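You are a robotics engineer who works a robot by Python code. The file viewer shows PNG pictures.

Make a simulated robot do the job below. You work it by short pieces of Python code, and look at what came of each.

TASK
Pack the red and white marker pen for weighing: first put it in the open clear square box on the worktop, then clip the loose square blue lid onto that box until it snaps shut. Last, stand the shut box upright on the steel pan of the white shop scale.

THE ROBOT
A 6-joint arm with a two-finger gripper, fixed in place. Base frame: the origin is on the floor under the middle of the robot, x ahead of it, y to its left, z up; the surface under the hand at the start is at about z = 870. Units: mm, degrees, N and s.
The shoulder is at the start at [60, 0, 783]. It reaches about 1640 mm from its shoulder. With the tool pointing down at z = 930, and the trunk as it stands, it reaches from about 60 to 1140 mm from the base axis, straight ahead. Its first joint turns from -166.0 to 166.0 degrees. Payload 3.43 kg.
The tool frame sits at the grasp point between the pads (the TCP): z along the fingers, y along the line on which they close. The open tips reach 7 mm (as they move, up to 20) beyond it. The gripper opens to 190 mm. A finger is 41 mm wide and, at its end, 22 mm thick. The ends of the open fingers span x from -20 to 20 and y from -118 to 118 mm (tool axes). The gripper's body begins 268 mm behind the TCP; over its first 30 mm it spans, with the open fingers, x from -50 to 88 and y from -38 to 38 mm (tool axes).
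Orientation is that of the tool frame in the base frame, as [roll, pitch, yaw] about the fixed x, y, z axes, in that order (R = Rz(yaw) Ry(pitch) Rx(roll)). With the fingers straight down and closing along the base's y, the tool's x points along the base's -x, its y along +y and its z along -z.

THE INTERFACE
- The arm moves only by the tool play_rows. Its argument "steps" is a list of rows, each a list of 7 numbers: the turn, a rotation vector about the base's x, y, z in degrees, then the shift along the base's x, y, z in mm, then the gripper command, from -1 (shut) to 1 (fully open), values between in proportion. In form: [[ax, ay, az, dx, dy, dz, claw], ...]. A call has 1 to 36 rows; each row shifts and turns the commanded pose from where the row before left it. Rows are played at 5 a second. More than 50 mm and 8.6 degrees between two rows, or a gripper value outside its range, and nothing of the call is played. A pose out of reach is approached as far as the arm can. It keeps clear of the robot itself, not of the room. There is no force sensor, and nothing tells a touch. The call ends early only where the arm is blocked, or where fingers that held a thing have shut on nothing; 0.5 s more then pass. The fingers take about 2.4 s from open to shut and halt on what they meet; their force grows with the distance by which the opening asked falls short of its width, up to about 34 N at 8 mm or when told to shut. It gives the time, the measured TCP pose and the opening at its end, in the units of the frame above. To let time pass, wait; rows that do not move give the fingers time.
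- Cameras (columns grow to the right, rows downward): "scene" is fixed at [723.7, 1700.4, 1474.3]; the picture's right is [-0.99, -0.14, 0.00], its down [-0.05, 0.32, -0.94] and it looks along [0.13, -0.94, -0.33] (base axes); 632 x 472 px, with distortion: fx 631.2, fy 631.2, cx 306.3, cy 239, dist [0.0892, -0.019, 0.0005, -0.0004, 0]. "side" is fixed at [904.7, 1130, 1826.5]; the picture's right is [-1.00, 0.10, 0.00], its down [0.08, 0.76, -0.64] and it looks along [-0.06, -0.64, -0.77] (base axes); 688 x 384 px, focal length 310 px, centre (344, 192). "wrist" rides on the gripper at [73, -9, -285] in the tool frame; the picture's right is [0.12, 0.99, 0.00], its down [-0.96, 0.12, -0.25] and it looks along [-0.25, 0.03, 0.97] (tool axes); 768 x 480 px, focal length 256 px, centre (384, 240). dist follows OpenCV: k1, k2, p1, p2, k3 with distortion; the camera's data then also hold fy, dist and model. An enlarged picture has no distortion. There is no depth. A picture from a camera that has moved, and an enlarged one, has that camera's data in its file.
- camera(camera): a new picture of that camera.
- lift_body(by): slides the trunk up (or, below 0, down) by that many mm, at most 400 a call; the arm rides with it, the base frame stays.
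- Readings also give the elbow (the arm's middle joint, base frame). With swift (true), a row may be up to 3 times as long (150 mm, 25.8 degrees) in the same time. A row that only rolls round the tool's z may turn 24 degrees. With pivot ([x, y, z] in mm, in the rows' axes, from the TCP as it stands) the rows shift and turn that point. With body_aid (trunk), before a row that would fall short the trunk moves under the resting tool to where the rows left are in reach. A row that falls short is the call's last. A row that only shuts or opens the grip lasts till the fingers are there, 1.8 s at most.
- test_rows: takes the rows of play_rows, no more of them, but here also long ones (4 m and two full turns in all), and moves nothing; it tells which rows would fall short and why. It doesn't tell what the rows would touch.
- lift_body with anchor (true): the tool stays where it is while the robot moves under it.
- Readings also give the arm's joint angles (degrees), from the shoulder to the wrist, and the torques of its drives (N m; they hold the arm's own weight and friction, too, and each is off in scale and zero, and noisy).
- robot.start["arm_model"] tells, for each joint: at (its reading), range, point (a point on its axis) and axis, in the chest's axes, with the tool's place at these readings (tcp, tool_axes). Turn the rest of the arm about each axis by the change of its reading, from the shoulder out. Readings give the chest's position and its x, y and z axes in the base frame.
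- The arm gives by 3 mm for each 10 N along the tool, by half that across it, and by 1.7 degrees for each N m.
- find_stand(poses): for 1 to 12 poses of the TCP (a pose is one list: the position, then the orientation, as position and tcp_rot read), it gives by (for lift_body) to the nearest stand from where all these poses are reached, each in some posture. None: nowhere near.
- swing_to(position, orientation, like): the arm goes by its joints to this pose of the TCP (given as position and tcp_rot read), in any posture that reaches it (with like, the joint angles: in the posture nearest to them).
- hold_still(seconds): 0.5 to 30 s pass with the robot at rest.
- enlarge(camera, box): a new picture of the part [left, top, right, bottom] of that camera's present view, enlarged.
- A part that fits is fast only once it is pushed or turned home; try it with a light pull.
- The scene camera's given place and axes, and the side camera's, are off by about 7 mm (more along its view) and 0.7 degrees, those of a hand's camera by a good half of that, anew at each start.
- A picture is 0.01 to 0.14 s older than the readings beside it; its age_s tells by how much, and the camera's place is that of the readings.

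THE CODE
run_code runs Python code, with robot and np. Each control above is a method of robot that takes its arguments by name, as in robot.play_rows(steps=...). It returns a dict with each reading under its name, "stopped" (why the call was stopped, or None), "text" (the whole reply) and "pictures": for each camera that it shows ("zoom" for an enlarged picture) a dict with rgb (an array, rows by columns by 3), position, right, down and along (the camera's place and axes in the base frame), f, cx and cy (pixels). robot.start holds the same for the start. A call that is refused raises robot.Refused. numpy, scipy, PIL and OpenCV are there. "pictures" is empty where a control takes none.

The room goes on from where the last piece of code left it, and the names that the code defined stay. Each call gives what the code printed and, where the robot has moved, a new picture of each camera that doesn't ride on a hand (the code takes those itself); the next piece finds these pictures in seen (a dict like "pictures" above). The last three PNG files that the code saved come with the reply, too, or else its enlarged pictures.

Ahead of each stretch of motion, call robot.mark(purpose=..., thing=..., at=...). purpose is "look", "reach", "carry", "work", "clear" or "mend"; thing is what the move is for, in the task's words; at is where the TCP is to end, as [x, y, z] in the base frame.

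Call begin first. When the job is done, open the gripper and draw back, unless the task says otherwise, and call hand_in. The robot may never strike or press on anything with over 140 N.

Request:
begin()

```text
The code runs in /workdir/runs/start0.
time_s: 0.0
position: [636.0, 338.6, 1226.6]
tcp_rot: [-180.0, 0.0, -180.0]
width: 189.9
joint angles: [-30.4, 11.1, 0.0, 64.4, 0.0, 104.4, 30.4]
joint torques: [-3.71, -43.45, -2.45, -19.33, -0.1, -0.77, 0.3]
elbow: [214.9, 92.2, 1466.9]
trunk travel left (down, up): [-158.0, 82.0]
chest position: [0.8, 0.5, 782.4]
chest axes: [[1.0, 0.0, -0.0001], [0.0, 1.0, -0.0002], [0.0001, 0.0002, 1.0]]
at 0 s; pictures: scene, side
```

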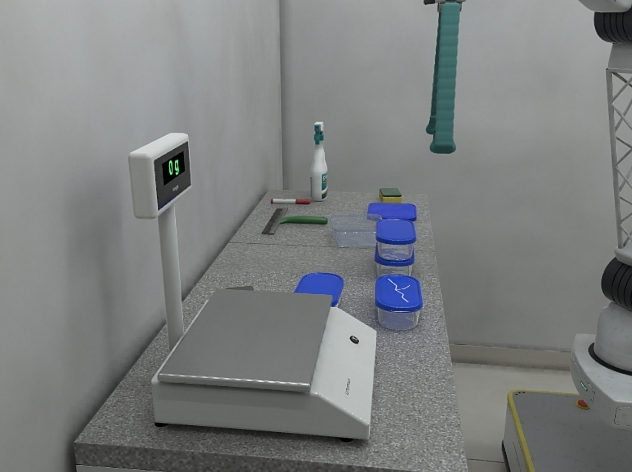

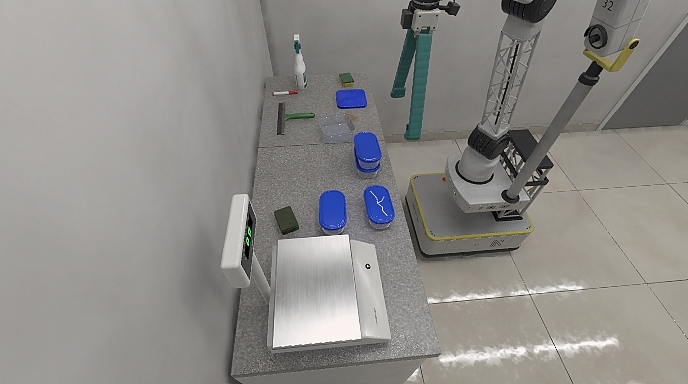

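```python
import cv2, json
from PIL import Image
print(robot.start.keys())
print(robot.start['arm_model'])
def save(p,name,s=1):
    im=Image.fromarray(p['rgb'] if isinstance(p,dict) else p)
    if s!=1: im=im.resize((int(im.width*s),int(im.height*s)),Image.LANCZOS)
    im.save(name)
w0=robot.camera(camera='wrist')['pictures']['wrist']
print({k:v for k,v in w0.items() if k!='rgb'})
save(w0,'w0.png',2)
z1=robot.enlarge(camera='side',box=[260,60,390,160])['pictures']['zoom']
print({k:v for k,v in z1.items() if k!='rgb'}, z1['rgb'].shape)
save(z1,'z1.png')
z2=robot.enlarge(camera='scene',box=[250,160,440,280])['pictures']['zoom']
print({k:v for k,v in z2.items() if k!='rgb'}, z2['rgb'].shape)
save(z2,'z2.png')
```

```text
dict_keys(['stopped', 'text', 'time_s', 'position', 'tcp_rot', 'width', 'joint angles', 'joint torques', 'elbow', 'trunk travel left (down, up)', 'chest position', 'chest axes', 'pictures', 'arm_model'])
{'at': [-30.42, 11.13, 0.0, 64.43, 0.0, 104.45, 30.43], 'range': [[-164.0, 164.0], [-84.0, 118.0], [0.0, 0.0], [2.0, 147.0], [-164.0, 164.0], [-115.0, 115.0], [-172.0, 172.0]], 'point': [[60.0, -0.1, -214.3], [60.0, -0.1, 0.1], [95.3, 20.6, 208.4], [217.9, 92.5, 685.2], [344.6, 166.9, 772.2], [635.6, 337.8, 859.2], [635.6, 337.8, 789.2]], 'axis': [[0.0001, 0.0002, -1.0], [-0.5064, 0.8623, 0.0001], [0.0, 0.0, 0.0], [-0.5064, 0.8623, 0.0001], [0.835, 0.4903, 0.2496], [-0.5064, 0.8623, 0.0001], [0.0001, 0.0001, -1.0]], 'slides': [False, False, False, False, False, False, False], 'tcp': [635.6, 337.8, 444.2], 'tool_axes': [[-1.0, 0.0, -0.0001], [0.0, 1.0, 0.0001], [0.0001, 0.0001, -1.0]]}
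{'position': array([ 563.9,  330.5, 1511.4]), 'right': array([-0.1197,  0.9928, -0.0014]), 'down': array([0.9619, 0.1163, 0.2473]), 'along': array([ 0.2457,  0.0282, -0.9689]), 'f': 255.5, 'cx': 384.0, 'cy': 240.0, 'age_s': 0.041}
{'position': array([ 904.7, 1130. , 1826.5]), 'right': array([-0.9951,  0.0985,  0.    ]), 'down': array([ 0.0756,  0.7634, -0.6415]), 'along': array([-0.0632, -0.6383, -0.7672]), 'f': 1191.5, 'cx': 417.0, 'cy': 506.9, 'age_s': 0.071} (384, 688, 3)
{'position': array([ 723.7, 1700.4, 1474.3]), 'right': array([-0.9901, -0.1403,  0.    ]), 'down': array([-0.0459,  0.3238, -0.945 ]), 'along': array([ 0.1326, -0.9357, -0.3271]), 'f': 2105.7, 'cx': 187.6, 'cy': 299.2, 'age_s': 0.126} (472, 632, 3)
at 0 s; pictures: w0.png, z1.png, z2.png
```

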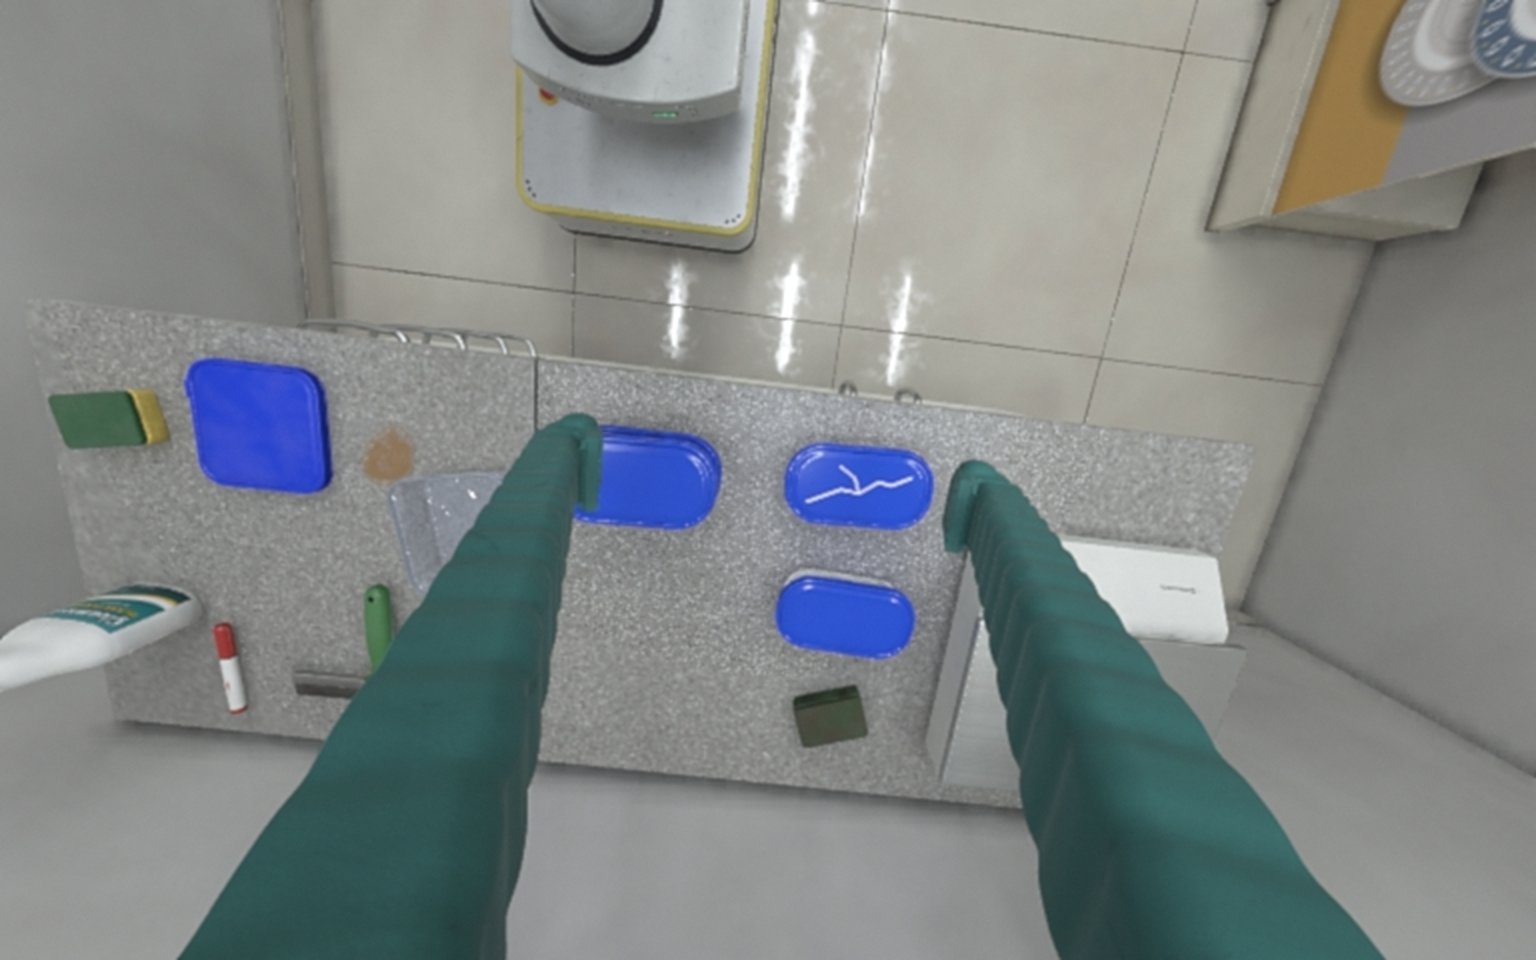

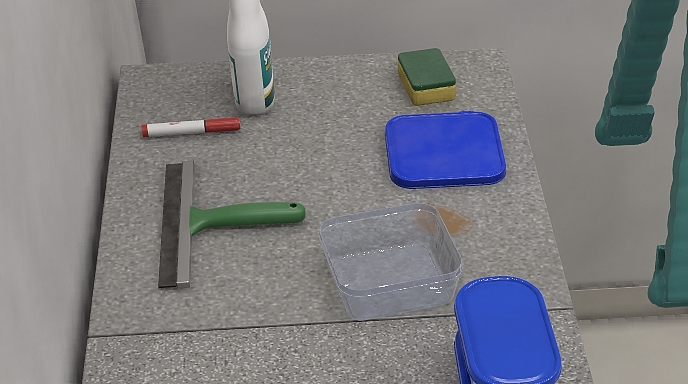

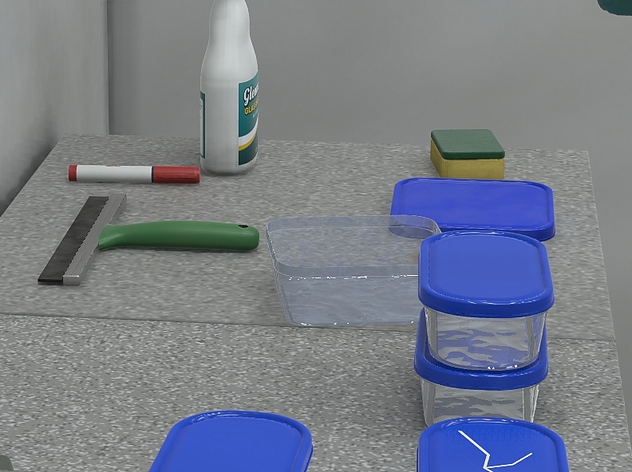

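```python
def ray(p,u,v):
    d=np.array(p['along'])+np.array(p['right'])*(u-p['cx'])/p['f']+np.array(p['down'])*(v-p['cy'])/p['f']
    return np.array(p['position'],float), d/np.linalg.norm(d)
def onz(p,u,v,z):
    o,d=ray(p,u,v); return o+d*(z-o[2])/d[2]
def proj(p,X):
    X=np.atleast_2d(np.array(X,float))-p['position']
    z=X@p['along']
    return np.stack([p['cx']+p['f']*(X@p['right'])/z,p['cy']+p['f']*(X@p['down'])/z],-1)
def tri(*obs):
    A=np.zeros((3,3));b=np.zeros(3)
    for p,u,v in obs:
        o,d=ray(p,u,v);M=np.eye(3)-np.outer(d,d);A+=M;b+=M@o
    X=np.linalg.solve(A,b)
    return X,[round(float(np.linalg.norm(np.cross(X-ray(p,u,v)[0],ray(p,u,v)[1]))),1) for p,u,v in obs]
def zoom(cam,box):
    return robot.enlarge(camera=cam,box=[int(b) for b in box])['pictures']['zoom']
np.set_printoptions(precision=1,suppress=True)
za=zoom('side',[305,82,385,147]); save(za,'za.png',2)
zb=zoom('scene',[320,185,425,263]); save(zb,'zb.png',2)
zc=zoom('wrist',[70,165,280,300]); save(zc,'zc.png',2)
for z in (za,zb,zc): print(z['rgb'].shape,z['f'],z['cx'],z['cy'])
```

```text
(384, 688, 3) 1833.0 338.1 649.8
(472, 632, 3) 3813.3 -83.0 326.8
(480, 768, 3) 908.3 1127.1 266.7
at 0 s; pictures: za.png, zb.png, zc.png
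```

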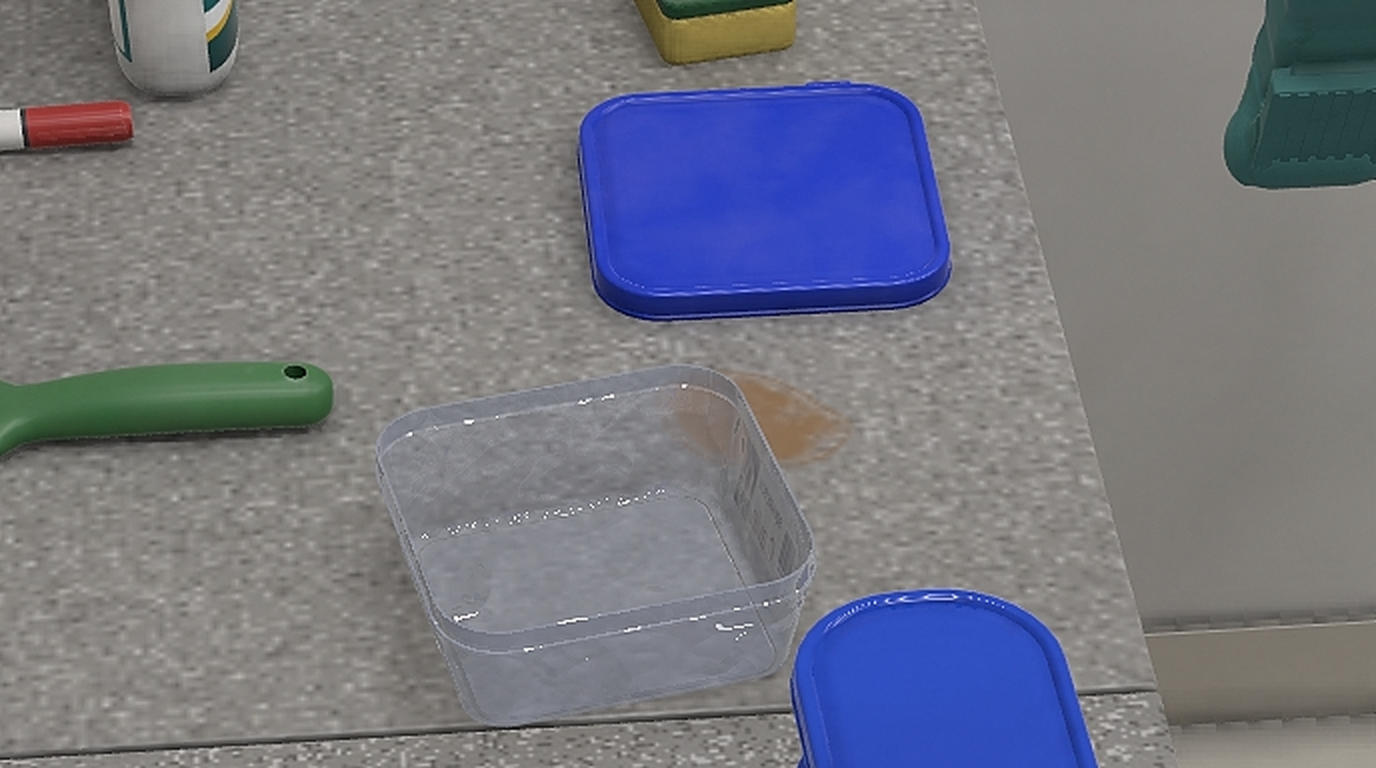

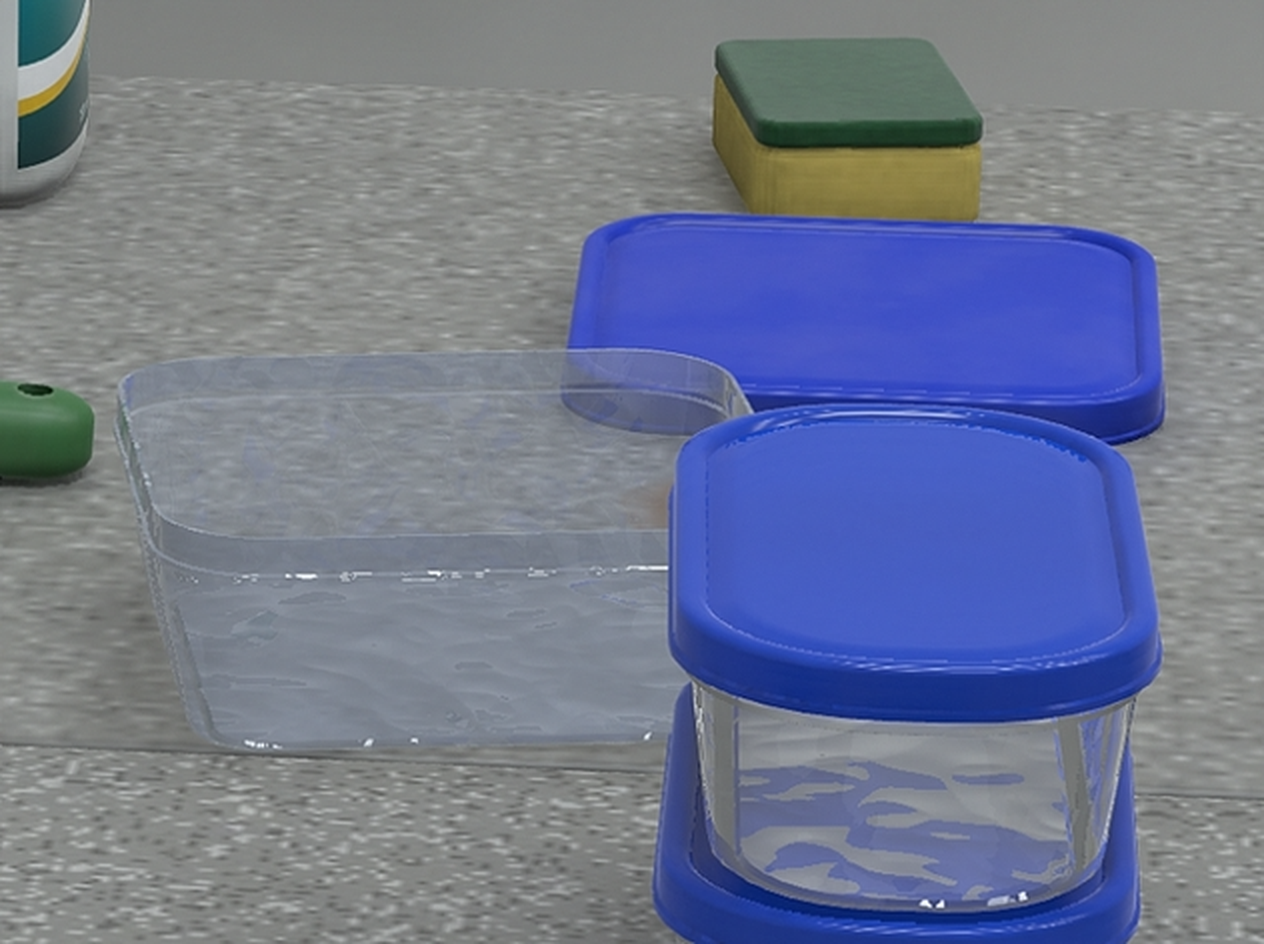

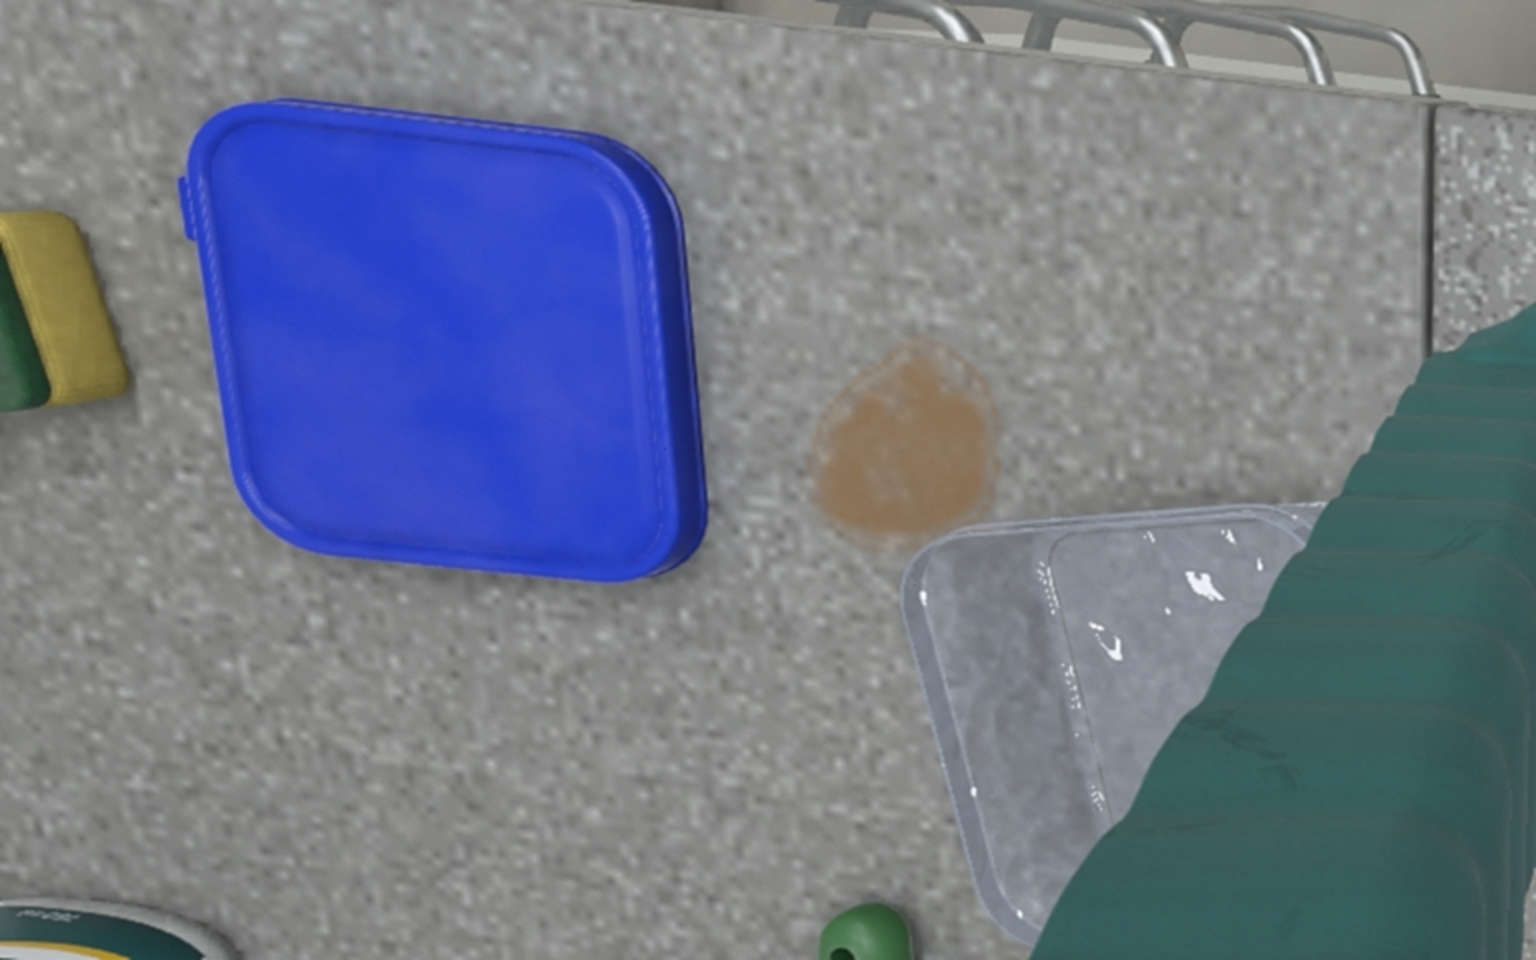

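```python
S0=robot.start['pictures']
print(S0['scene'].keys())
# pen ends
print('pen cap end',tri((z1,240,124),(z2,200,175),(w0,223/2,624/2)))
print('pen back end',tri((z1,142,131),(z2,69,173),(w0,238/2,712/2)))
for nm,p,pts in [('side',z1,[(240,124),(142,131)]),('scene',z2,[(200,175),(69,173)]),('wrist',w0,[(223/2,624/2),(238/2,712/2)])]:
    print(nm,[onz(p,*q,879) for q in pts])
print('hole', tri((za,295/2,372/2),(zb,35/2,388/2),(zc,843/2,957/2)))
print('lid side',[onz(za,u/2,v/2,885) for u,v in [(578,98),(905,82),(955,280),(598,298)]])
print('lid wrist',[onz(zc,u/2,v/2,885) for u,v in [(180,95),(645,140),(680,588),(240,550)]])
print('box side',[onz(za,u/2,v/2,935) for u,v in [(368,420),(725,357),(828,580),(452,645)]])
print('box scene',[onz(zb,u/2,v/2,935) for u,v in [(112,360),(720,345),(160,538)]])
print('box wrist',[onz(zc,u/2,v/2,935) for u,v in [(888,535),(1300,510),(990,950)]])
print('bottle base',onz(z1,255,105,870),onz(z2,229,165,870))
print('bottle top',tri((S0['side'],297,35),(S0['scene'],319,122)))
print('pan',[onz(S0['side'],u,v,960) for u,v in [(278,239),(349,235),(361,340),(273,346)]])
for a,b in zip([(278,239),(349,235),(361,340),(273,346)],[(217,290),(332,295),(310,385),(158,375)]):
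    print(tri((S0['side'],*a),(S0['scene'],*b)))
zd=zoom('side',[262,25,342,115]); save(zd,'zd.png',2)
ze=zoom('scene',[255,112,375,212]); save(ze,'ze.png',2)
zf=zoom('wrist',[0,270,200,395]); save(zf,'zf.png',2)
```

```text
dict_keys(['position', 'right', 'down', 'along', 'f', 'cx', 'cy', 'fy', 'dist', 'model', 'age_s', 'rgb'])
pen cap end (array([1004.7, -357.1,  893.5]), [3.5, 4.1, 2.7])
pen back end (array([1140.6, -353.3,  893.5]), [3.6, 6.1, 4.6])
side [array([1006.6, -387. ,  879. ]), array([1144. , -382.9,  879. ])]
scene [array([1007.7, -396. ,  879. ]), array([1144.4, -384.4,  879. ])]
wrist [array([1017.9, -372.5,  879. ]), array([1160.4, -371.1,  879. ])]
hole (array([ 936.3, -146.8,  905.6]), [2.8, 3.8, 2.4])
lid side [array([ 801. , -376.5,  885. ]), array([ 649.1, -374.8,  885. ]), array([ 649. , -218.2,  885. ]), array([ 805.1, -220.3,  885. ])]
lid wrist [array([ 655.5, -360.8,  885. ]), array([ 651.9, -207.1,  885. ]), array([ 810.7, -210. ,  885. ]), array([ 815.2, -365. ,  885. ])]
box side [array([908.1, -76.2, 935. ]), array([ 762.8, -103.5,  935. ]), array([738.9,  40. , 935. ]), array([883.1,  63.7, 935. ])]
box scene [array([906., -68., 935.]), array([ 760. , -101.4,  935. ]), array([880.6,  68.2, 935. ])]
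box wrist [array([764.4, -97.4, 935. ]), array([739.7,  36.9, 935. ]), array([911.6, -71.8, 935. ])]
bottle base [ 985.6 -448.8  870. ] [ 986.5 -471.3  870. ]
bottle top (array([ 983.5, -466.9, 1145.5]), [3.3, 3.3])
pan [array([1065.,  585.,  960.]), array([835.1, 592.6, 960. ]), array([838.8, 913. , 960. ]), array([1065.9,  904.9,  960. ])]
(array([1061. ,  591.4,  971.1]), [2.0, 2.0])
(array([833.2, 603.7, 979.6]), [3.6, 3.6])
(array([834.8, 915.7, 975.9]), [5.3, 5.3])
(array([1063.4,  906.8,  968.5]), [1.0, 1.0])
at 0 s; pictures: zd.png, ze.png, zf.png
```

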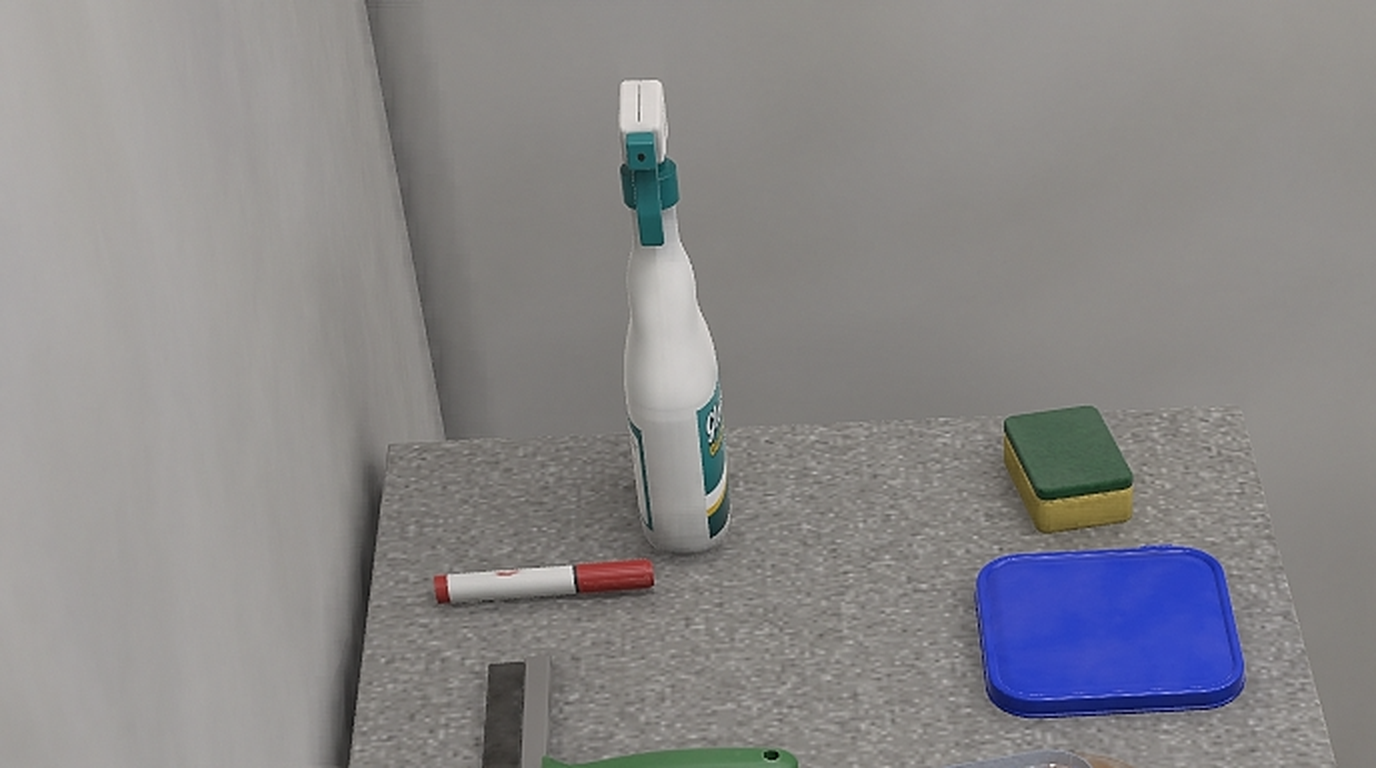

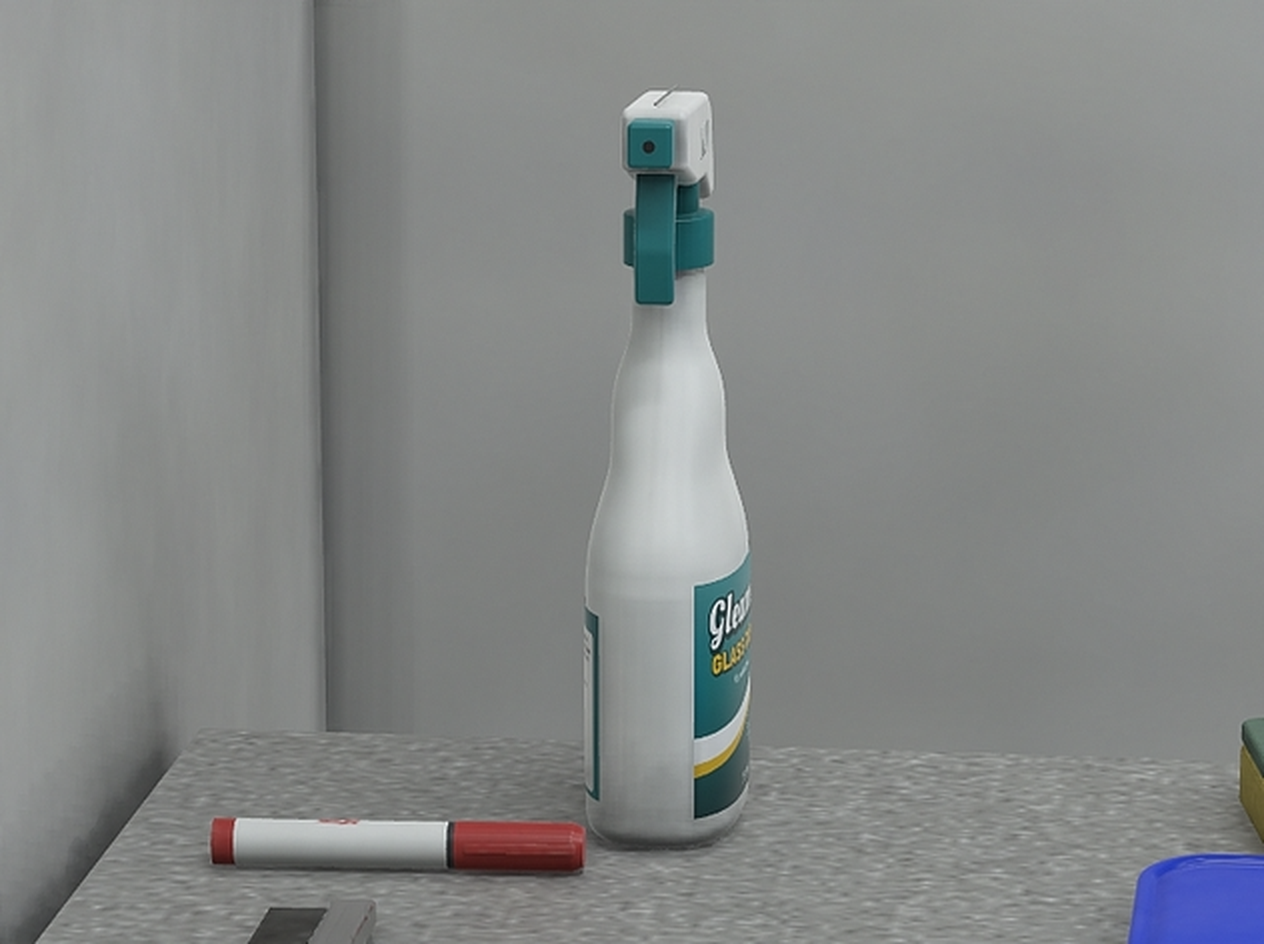

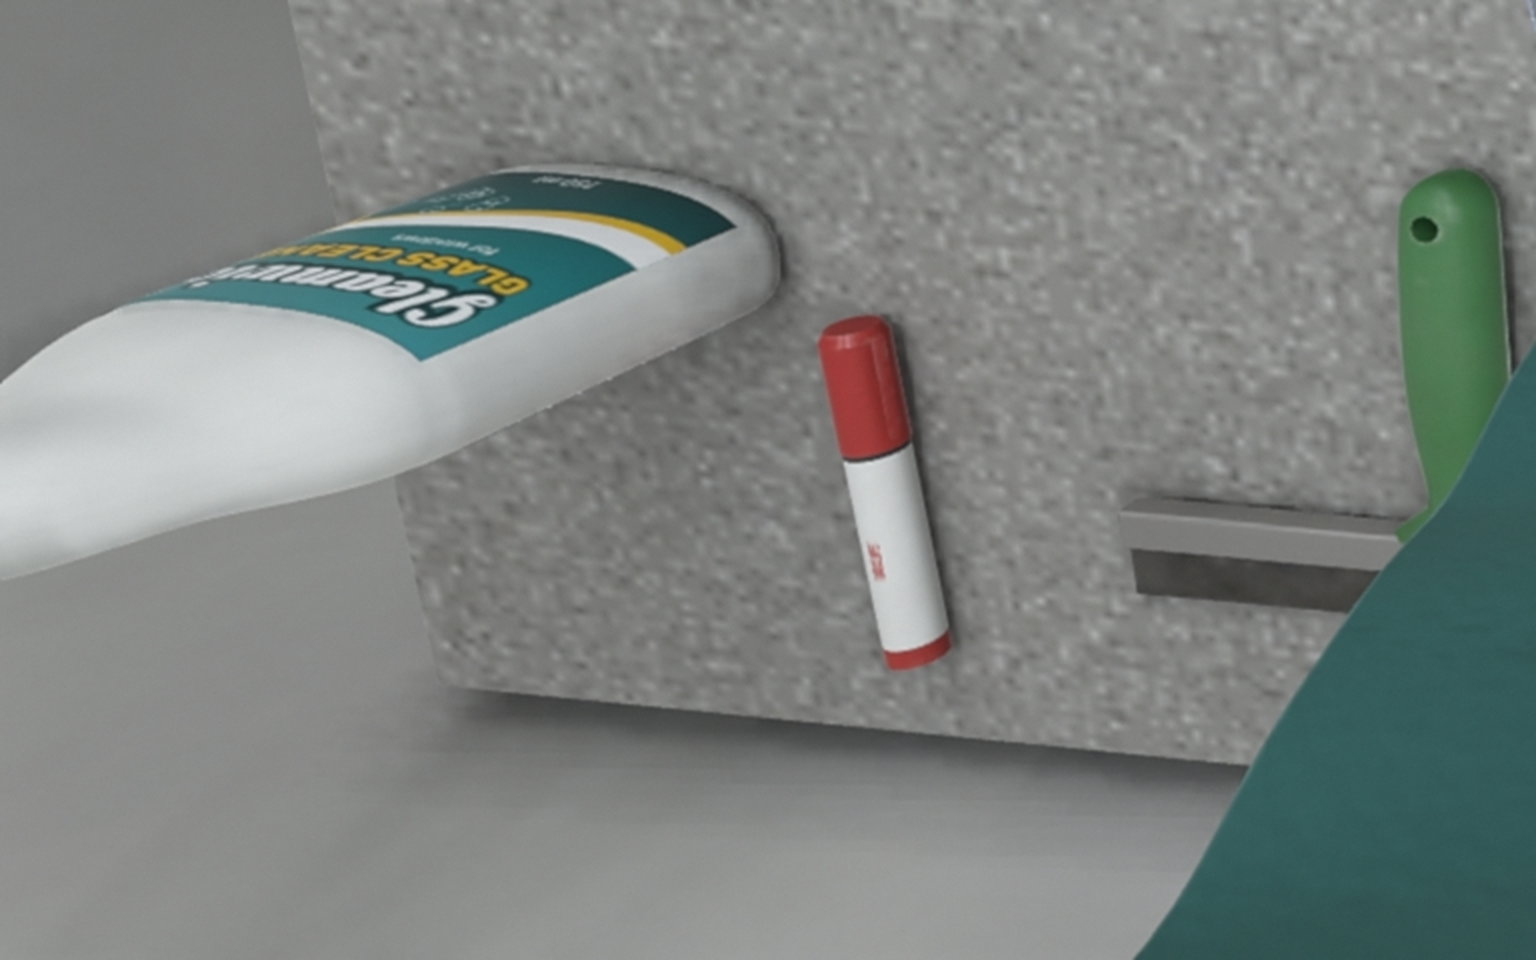

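```python
print('nozzle',tri((zd,641/2,157/2),(ze,649/2,147/2)))
zg=zoom('side',[350,0,480,150]); save(zg,'zg.png',2)
zh=zoom('scene',[380,0,520,170]); save(zh,'zh.png',2)
zi=zoom('wrist',[240,170,540,330]); save(zi,'zi.png',2)
```

```text
nozzle (array([ 985.2, -401.9, 1134.7]), [0.9, 0.9])
at 0 s; pictures: zg.png, zh.png, zi.png
```

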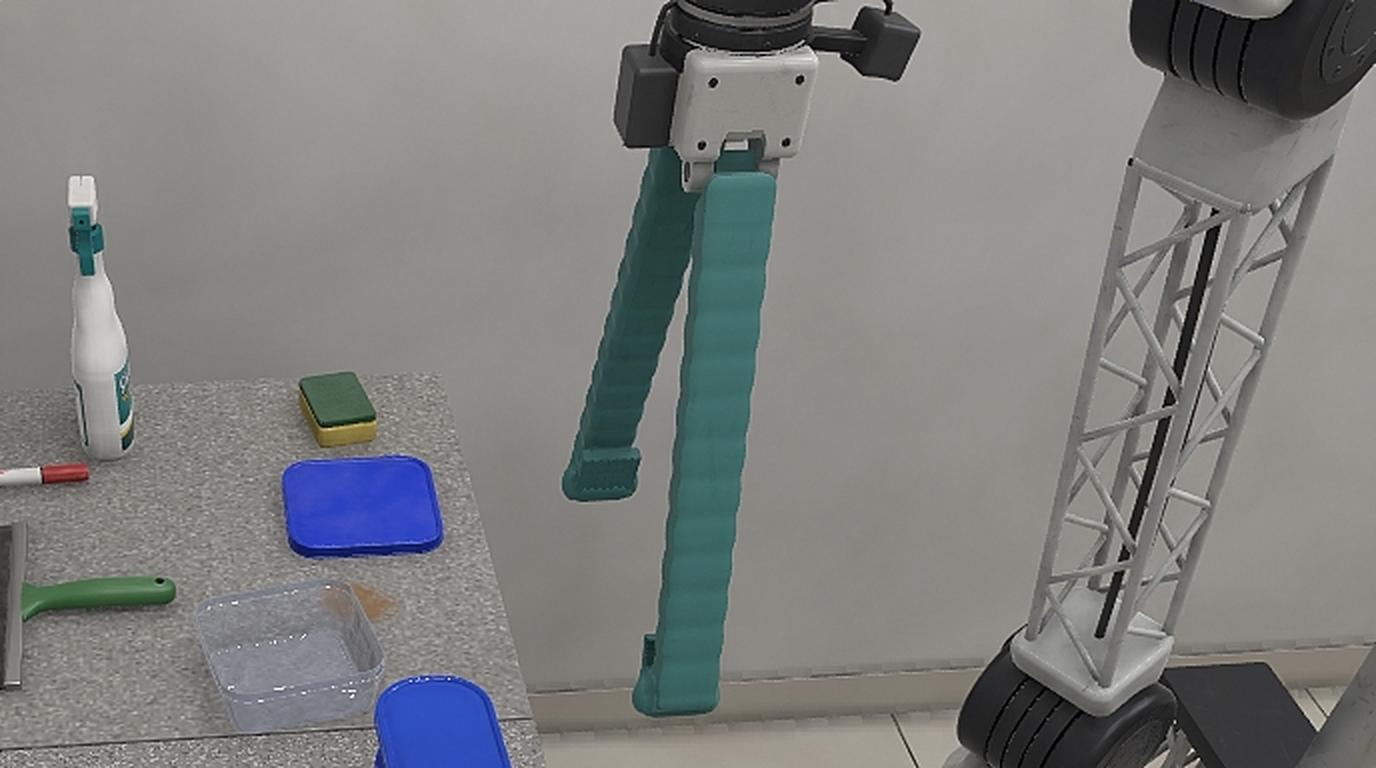

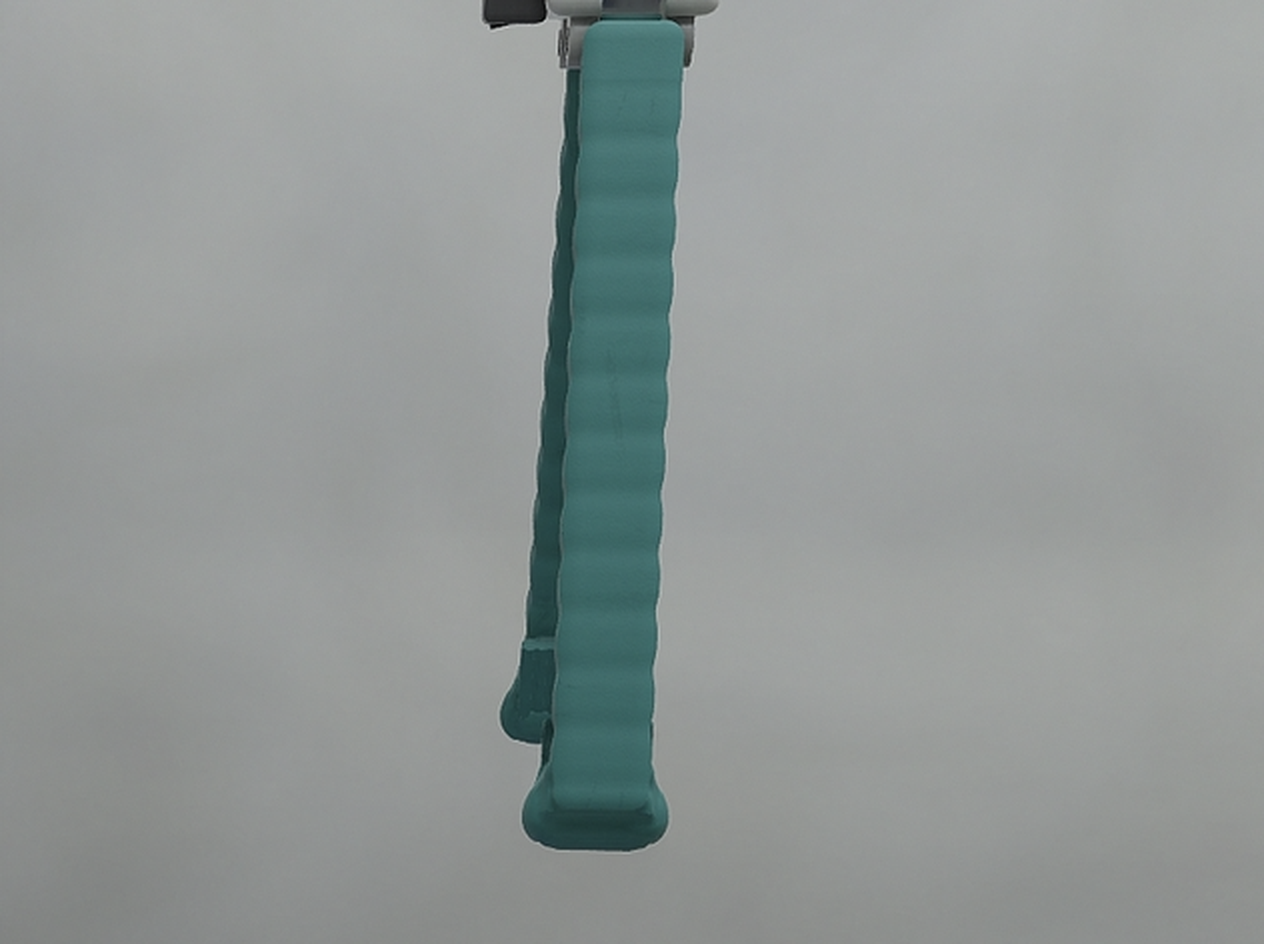

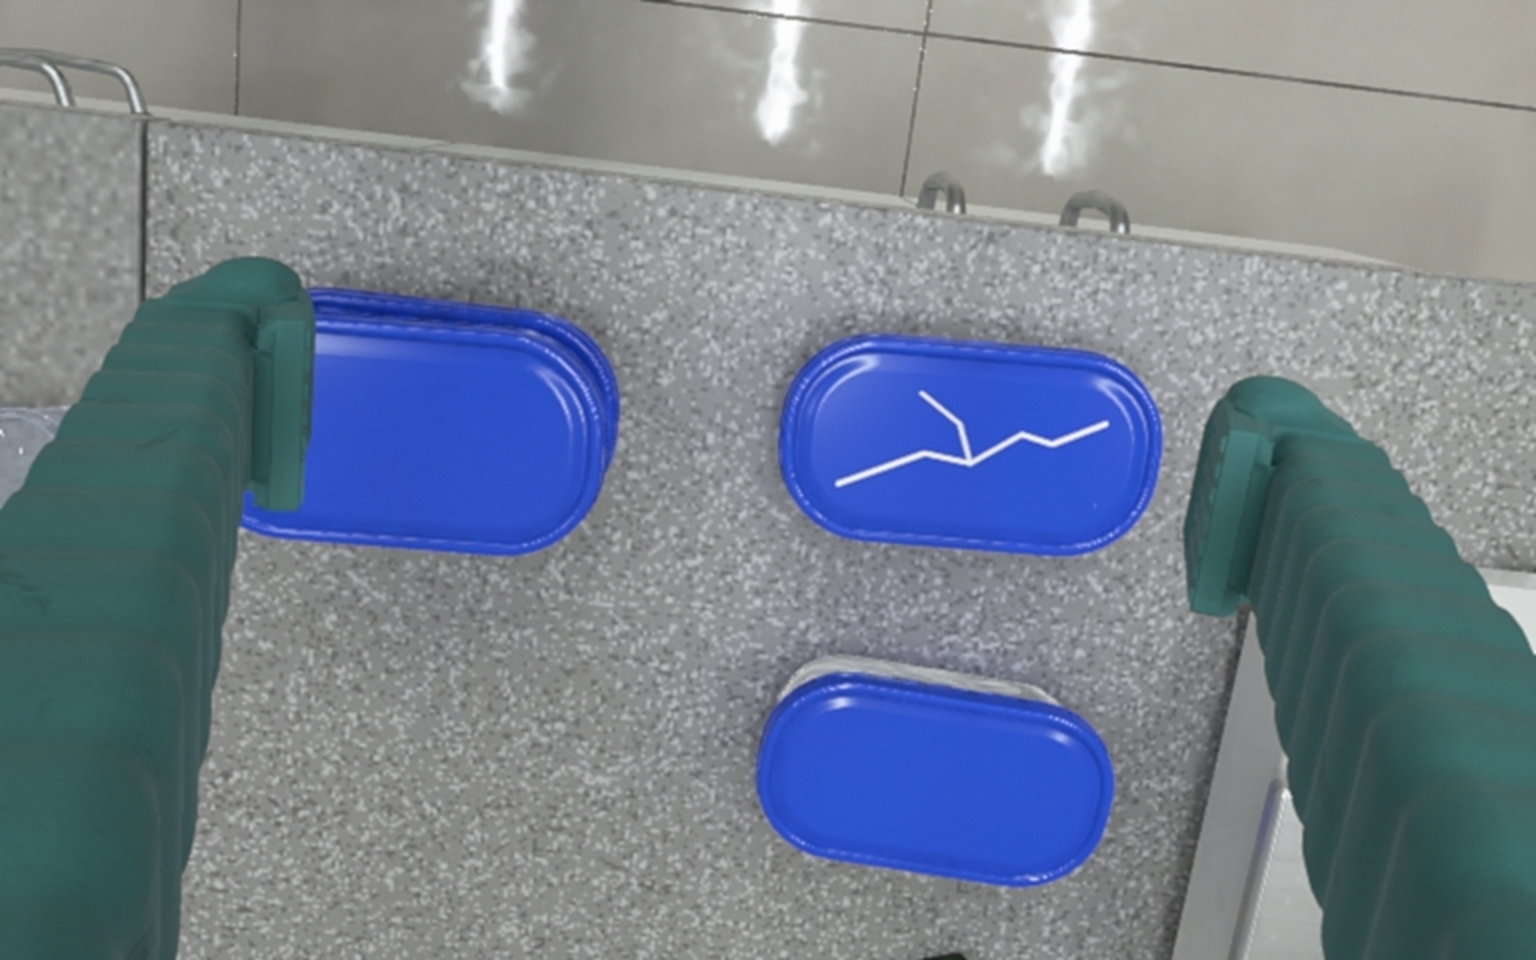

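```python
from scipy.spatial.transform import Rotation as Rot
SZ={'wrist':(768,480,255.5,384,240),'side':(688,384,310.,344,192),'scene':(632,472,631.2,306.3,239)}
def mosaic(cam,box=None,k=3):
    W,H,f,cx,cy=SZ[cam]
    if box is None: box=[0,0,W,H]
    tw,th=W//k,H//k
    nx=int(np.ceil((box[2]-box[0])/tw)); ny=int(np.ceil((box[3]-box[1])/th))
    OW,OH=(box[2]-box[0])*k,(box[3]-box[1])*k
    out=np.zeros((OH,OW,3),np.uint8)
    F=f*k; CX=(cx-box[0])*k; CY=(cy-box[1])*k
    tiles=[]
    for j in range(ny):
        for i in range(nx):
            l=min(box[0]+i*tw,W-tw); t=min(box[1]+j*th,H-th)
            z=zoom(cam,[l,t,l+tw,t+th]); tiles.append(z)
            s=F/z['f']
            # continuous coords (pixel centre at +0.5)
            M=np.array([[s,0,CX-s*z['cx']+0.5*s-0.5],[0,s,CY-s*z['cy']+0.5*s-0.5]])
            im=cv2.warpAffine(z['rgb'],M,(OW,OH),flags=cv2.INTER_CUBIC,borderMode=cv2.BORDER_REPLICATE)
            m=cv2.warpAffine(np.ones(z['rgb'].shape[:2],np.uint8),M,(OW,OH),flags=cv2.INTER_NEAREST)
            out[m>0]=im[m>0]
    p={q:z[q] for q in ('position','right','down','along')}
    p.update(rgb=out,f=F,cx=CX,cy=CY,cam=cam)
    return p
last=robot.start
def pose(r): return np.array(r['position'],float), Rot.from_euler('xyz',r['tcp_rot'],degrees=True).as_matrix()
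M0=mosaic('wrist'); M0['pose']=pose(last)
print(last['position'],last['tcp_rot'])
SD0=mosaic('side',[228,0,456,384],6)
SC0=mosaic('scene',[120,100,480,472],4)
fl0=zoom('wrist',[226,192,354,272]); fr0=zoom('wrist',[424,214,552,294])
save(np.hstack([fl0['rgb'][:,150:600],fr0['rgb'][:,150:600]]),'f.png',1.8)
save(SD0,'sd0.png',0.7); save(SC0,'sc0.png')
```

```text
[636.0, 338.6, 1226.6] [-180.0, 0.0, -180.0]
at 0 s; pictures: f.png, sd0.png, sc0.png
```

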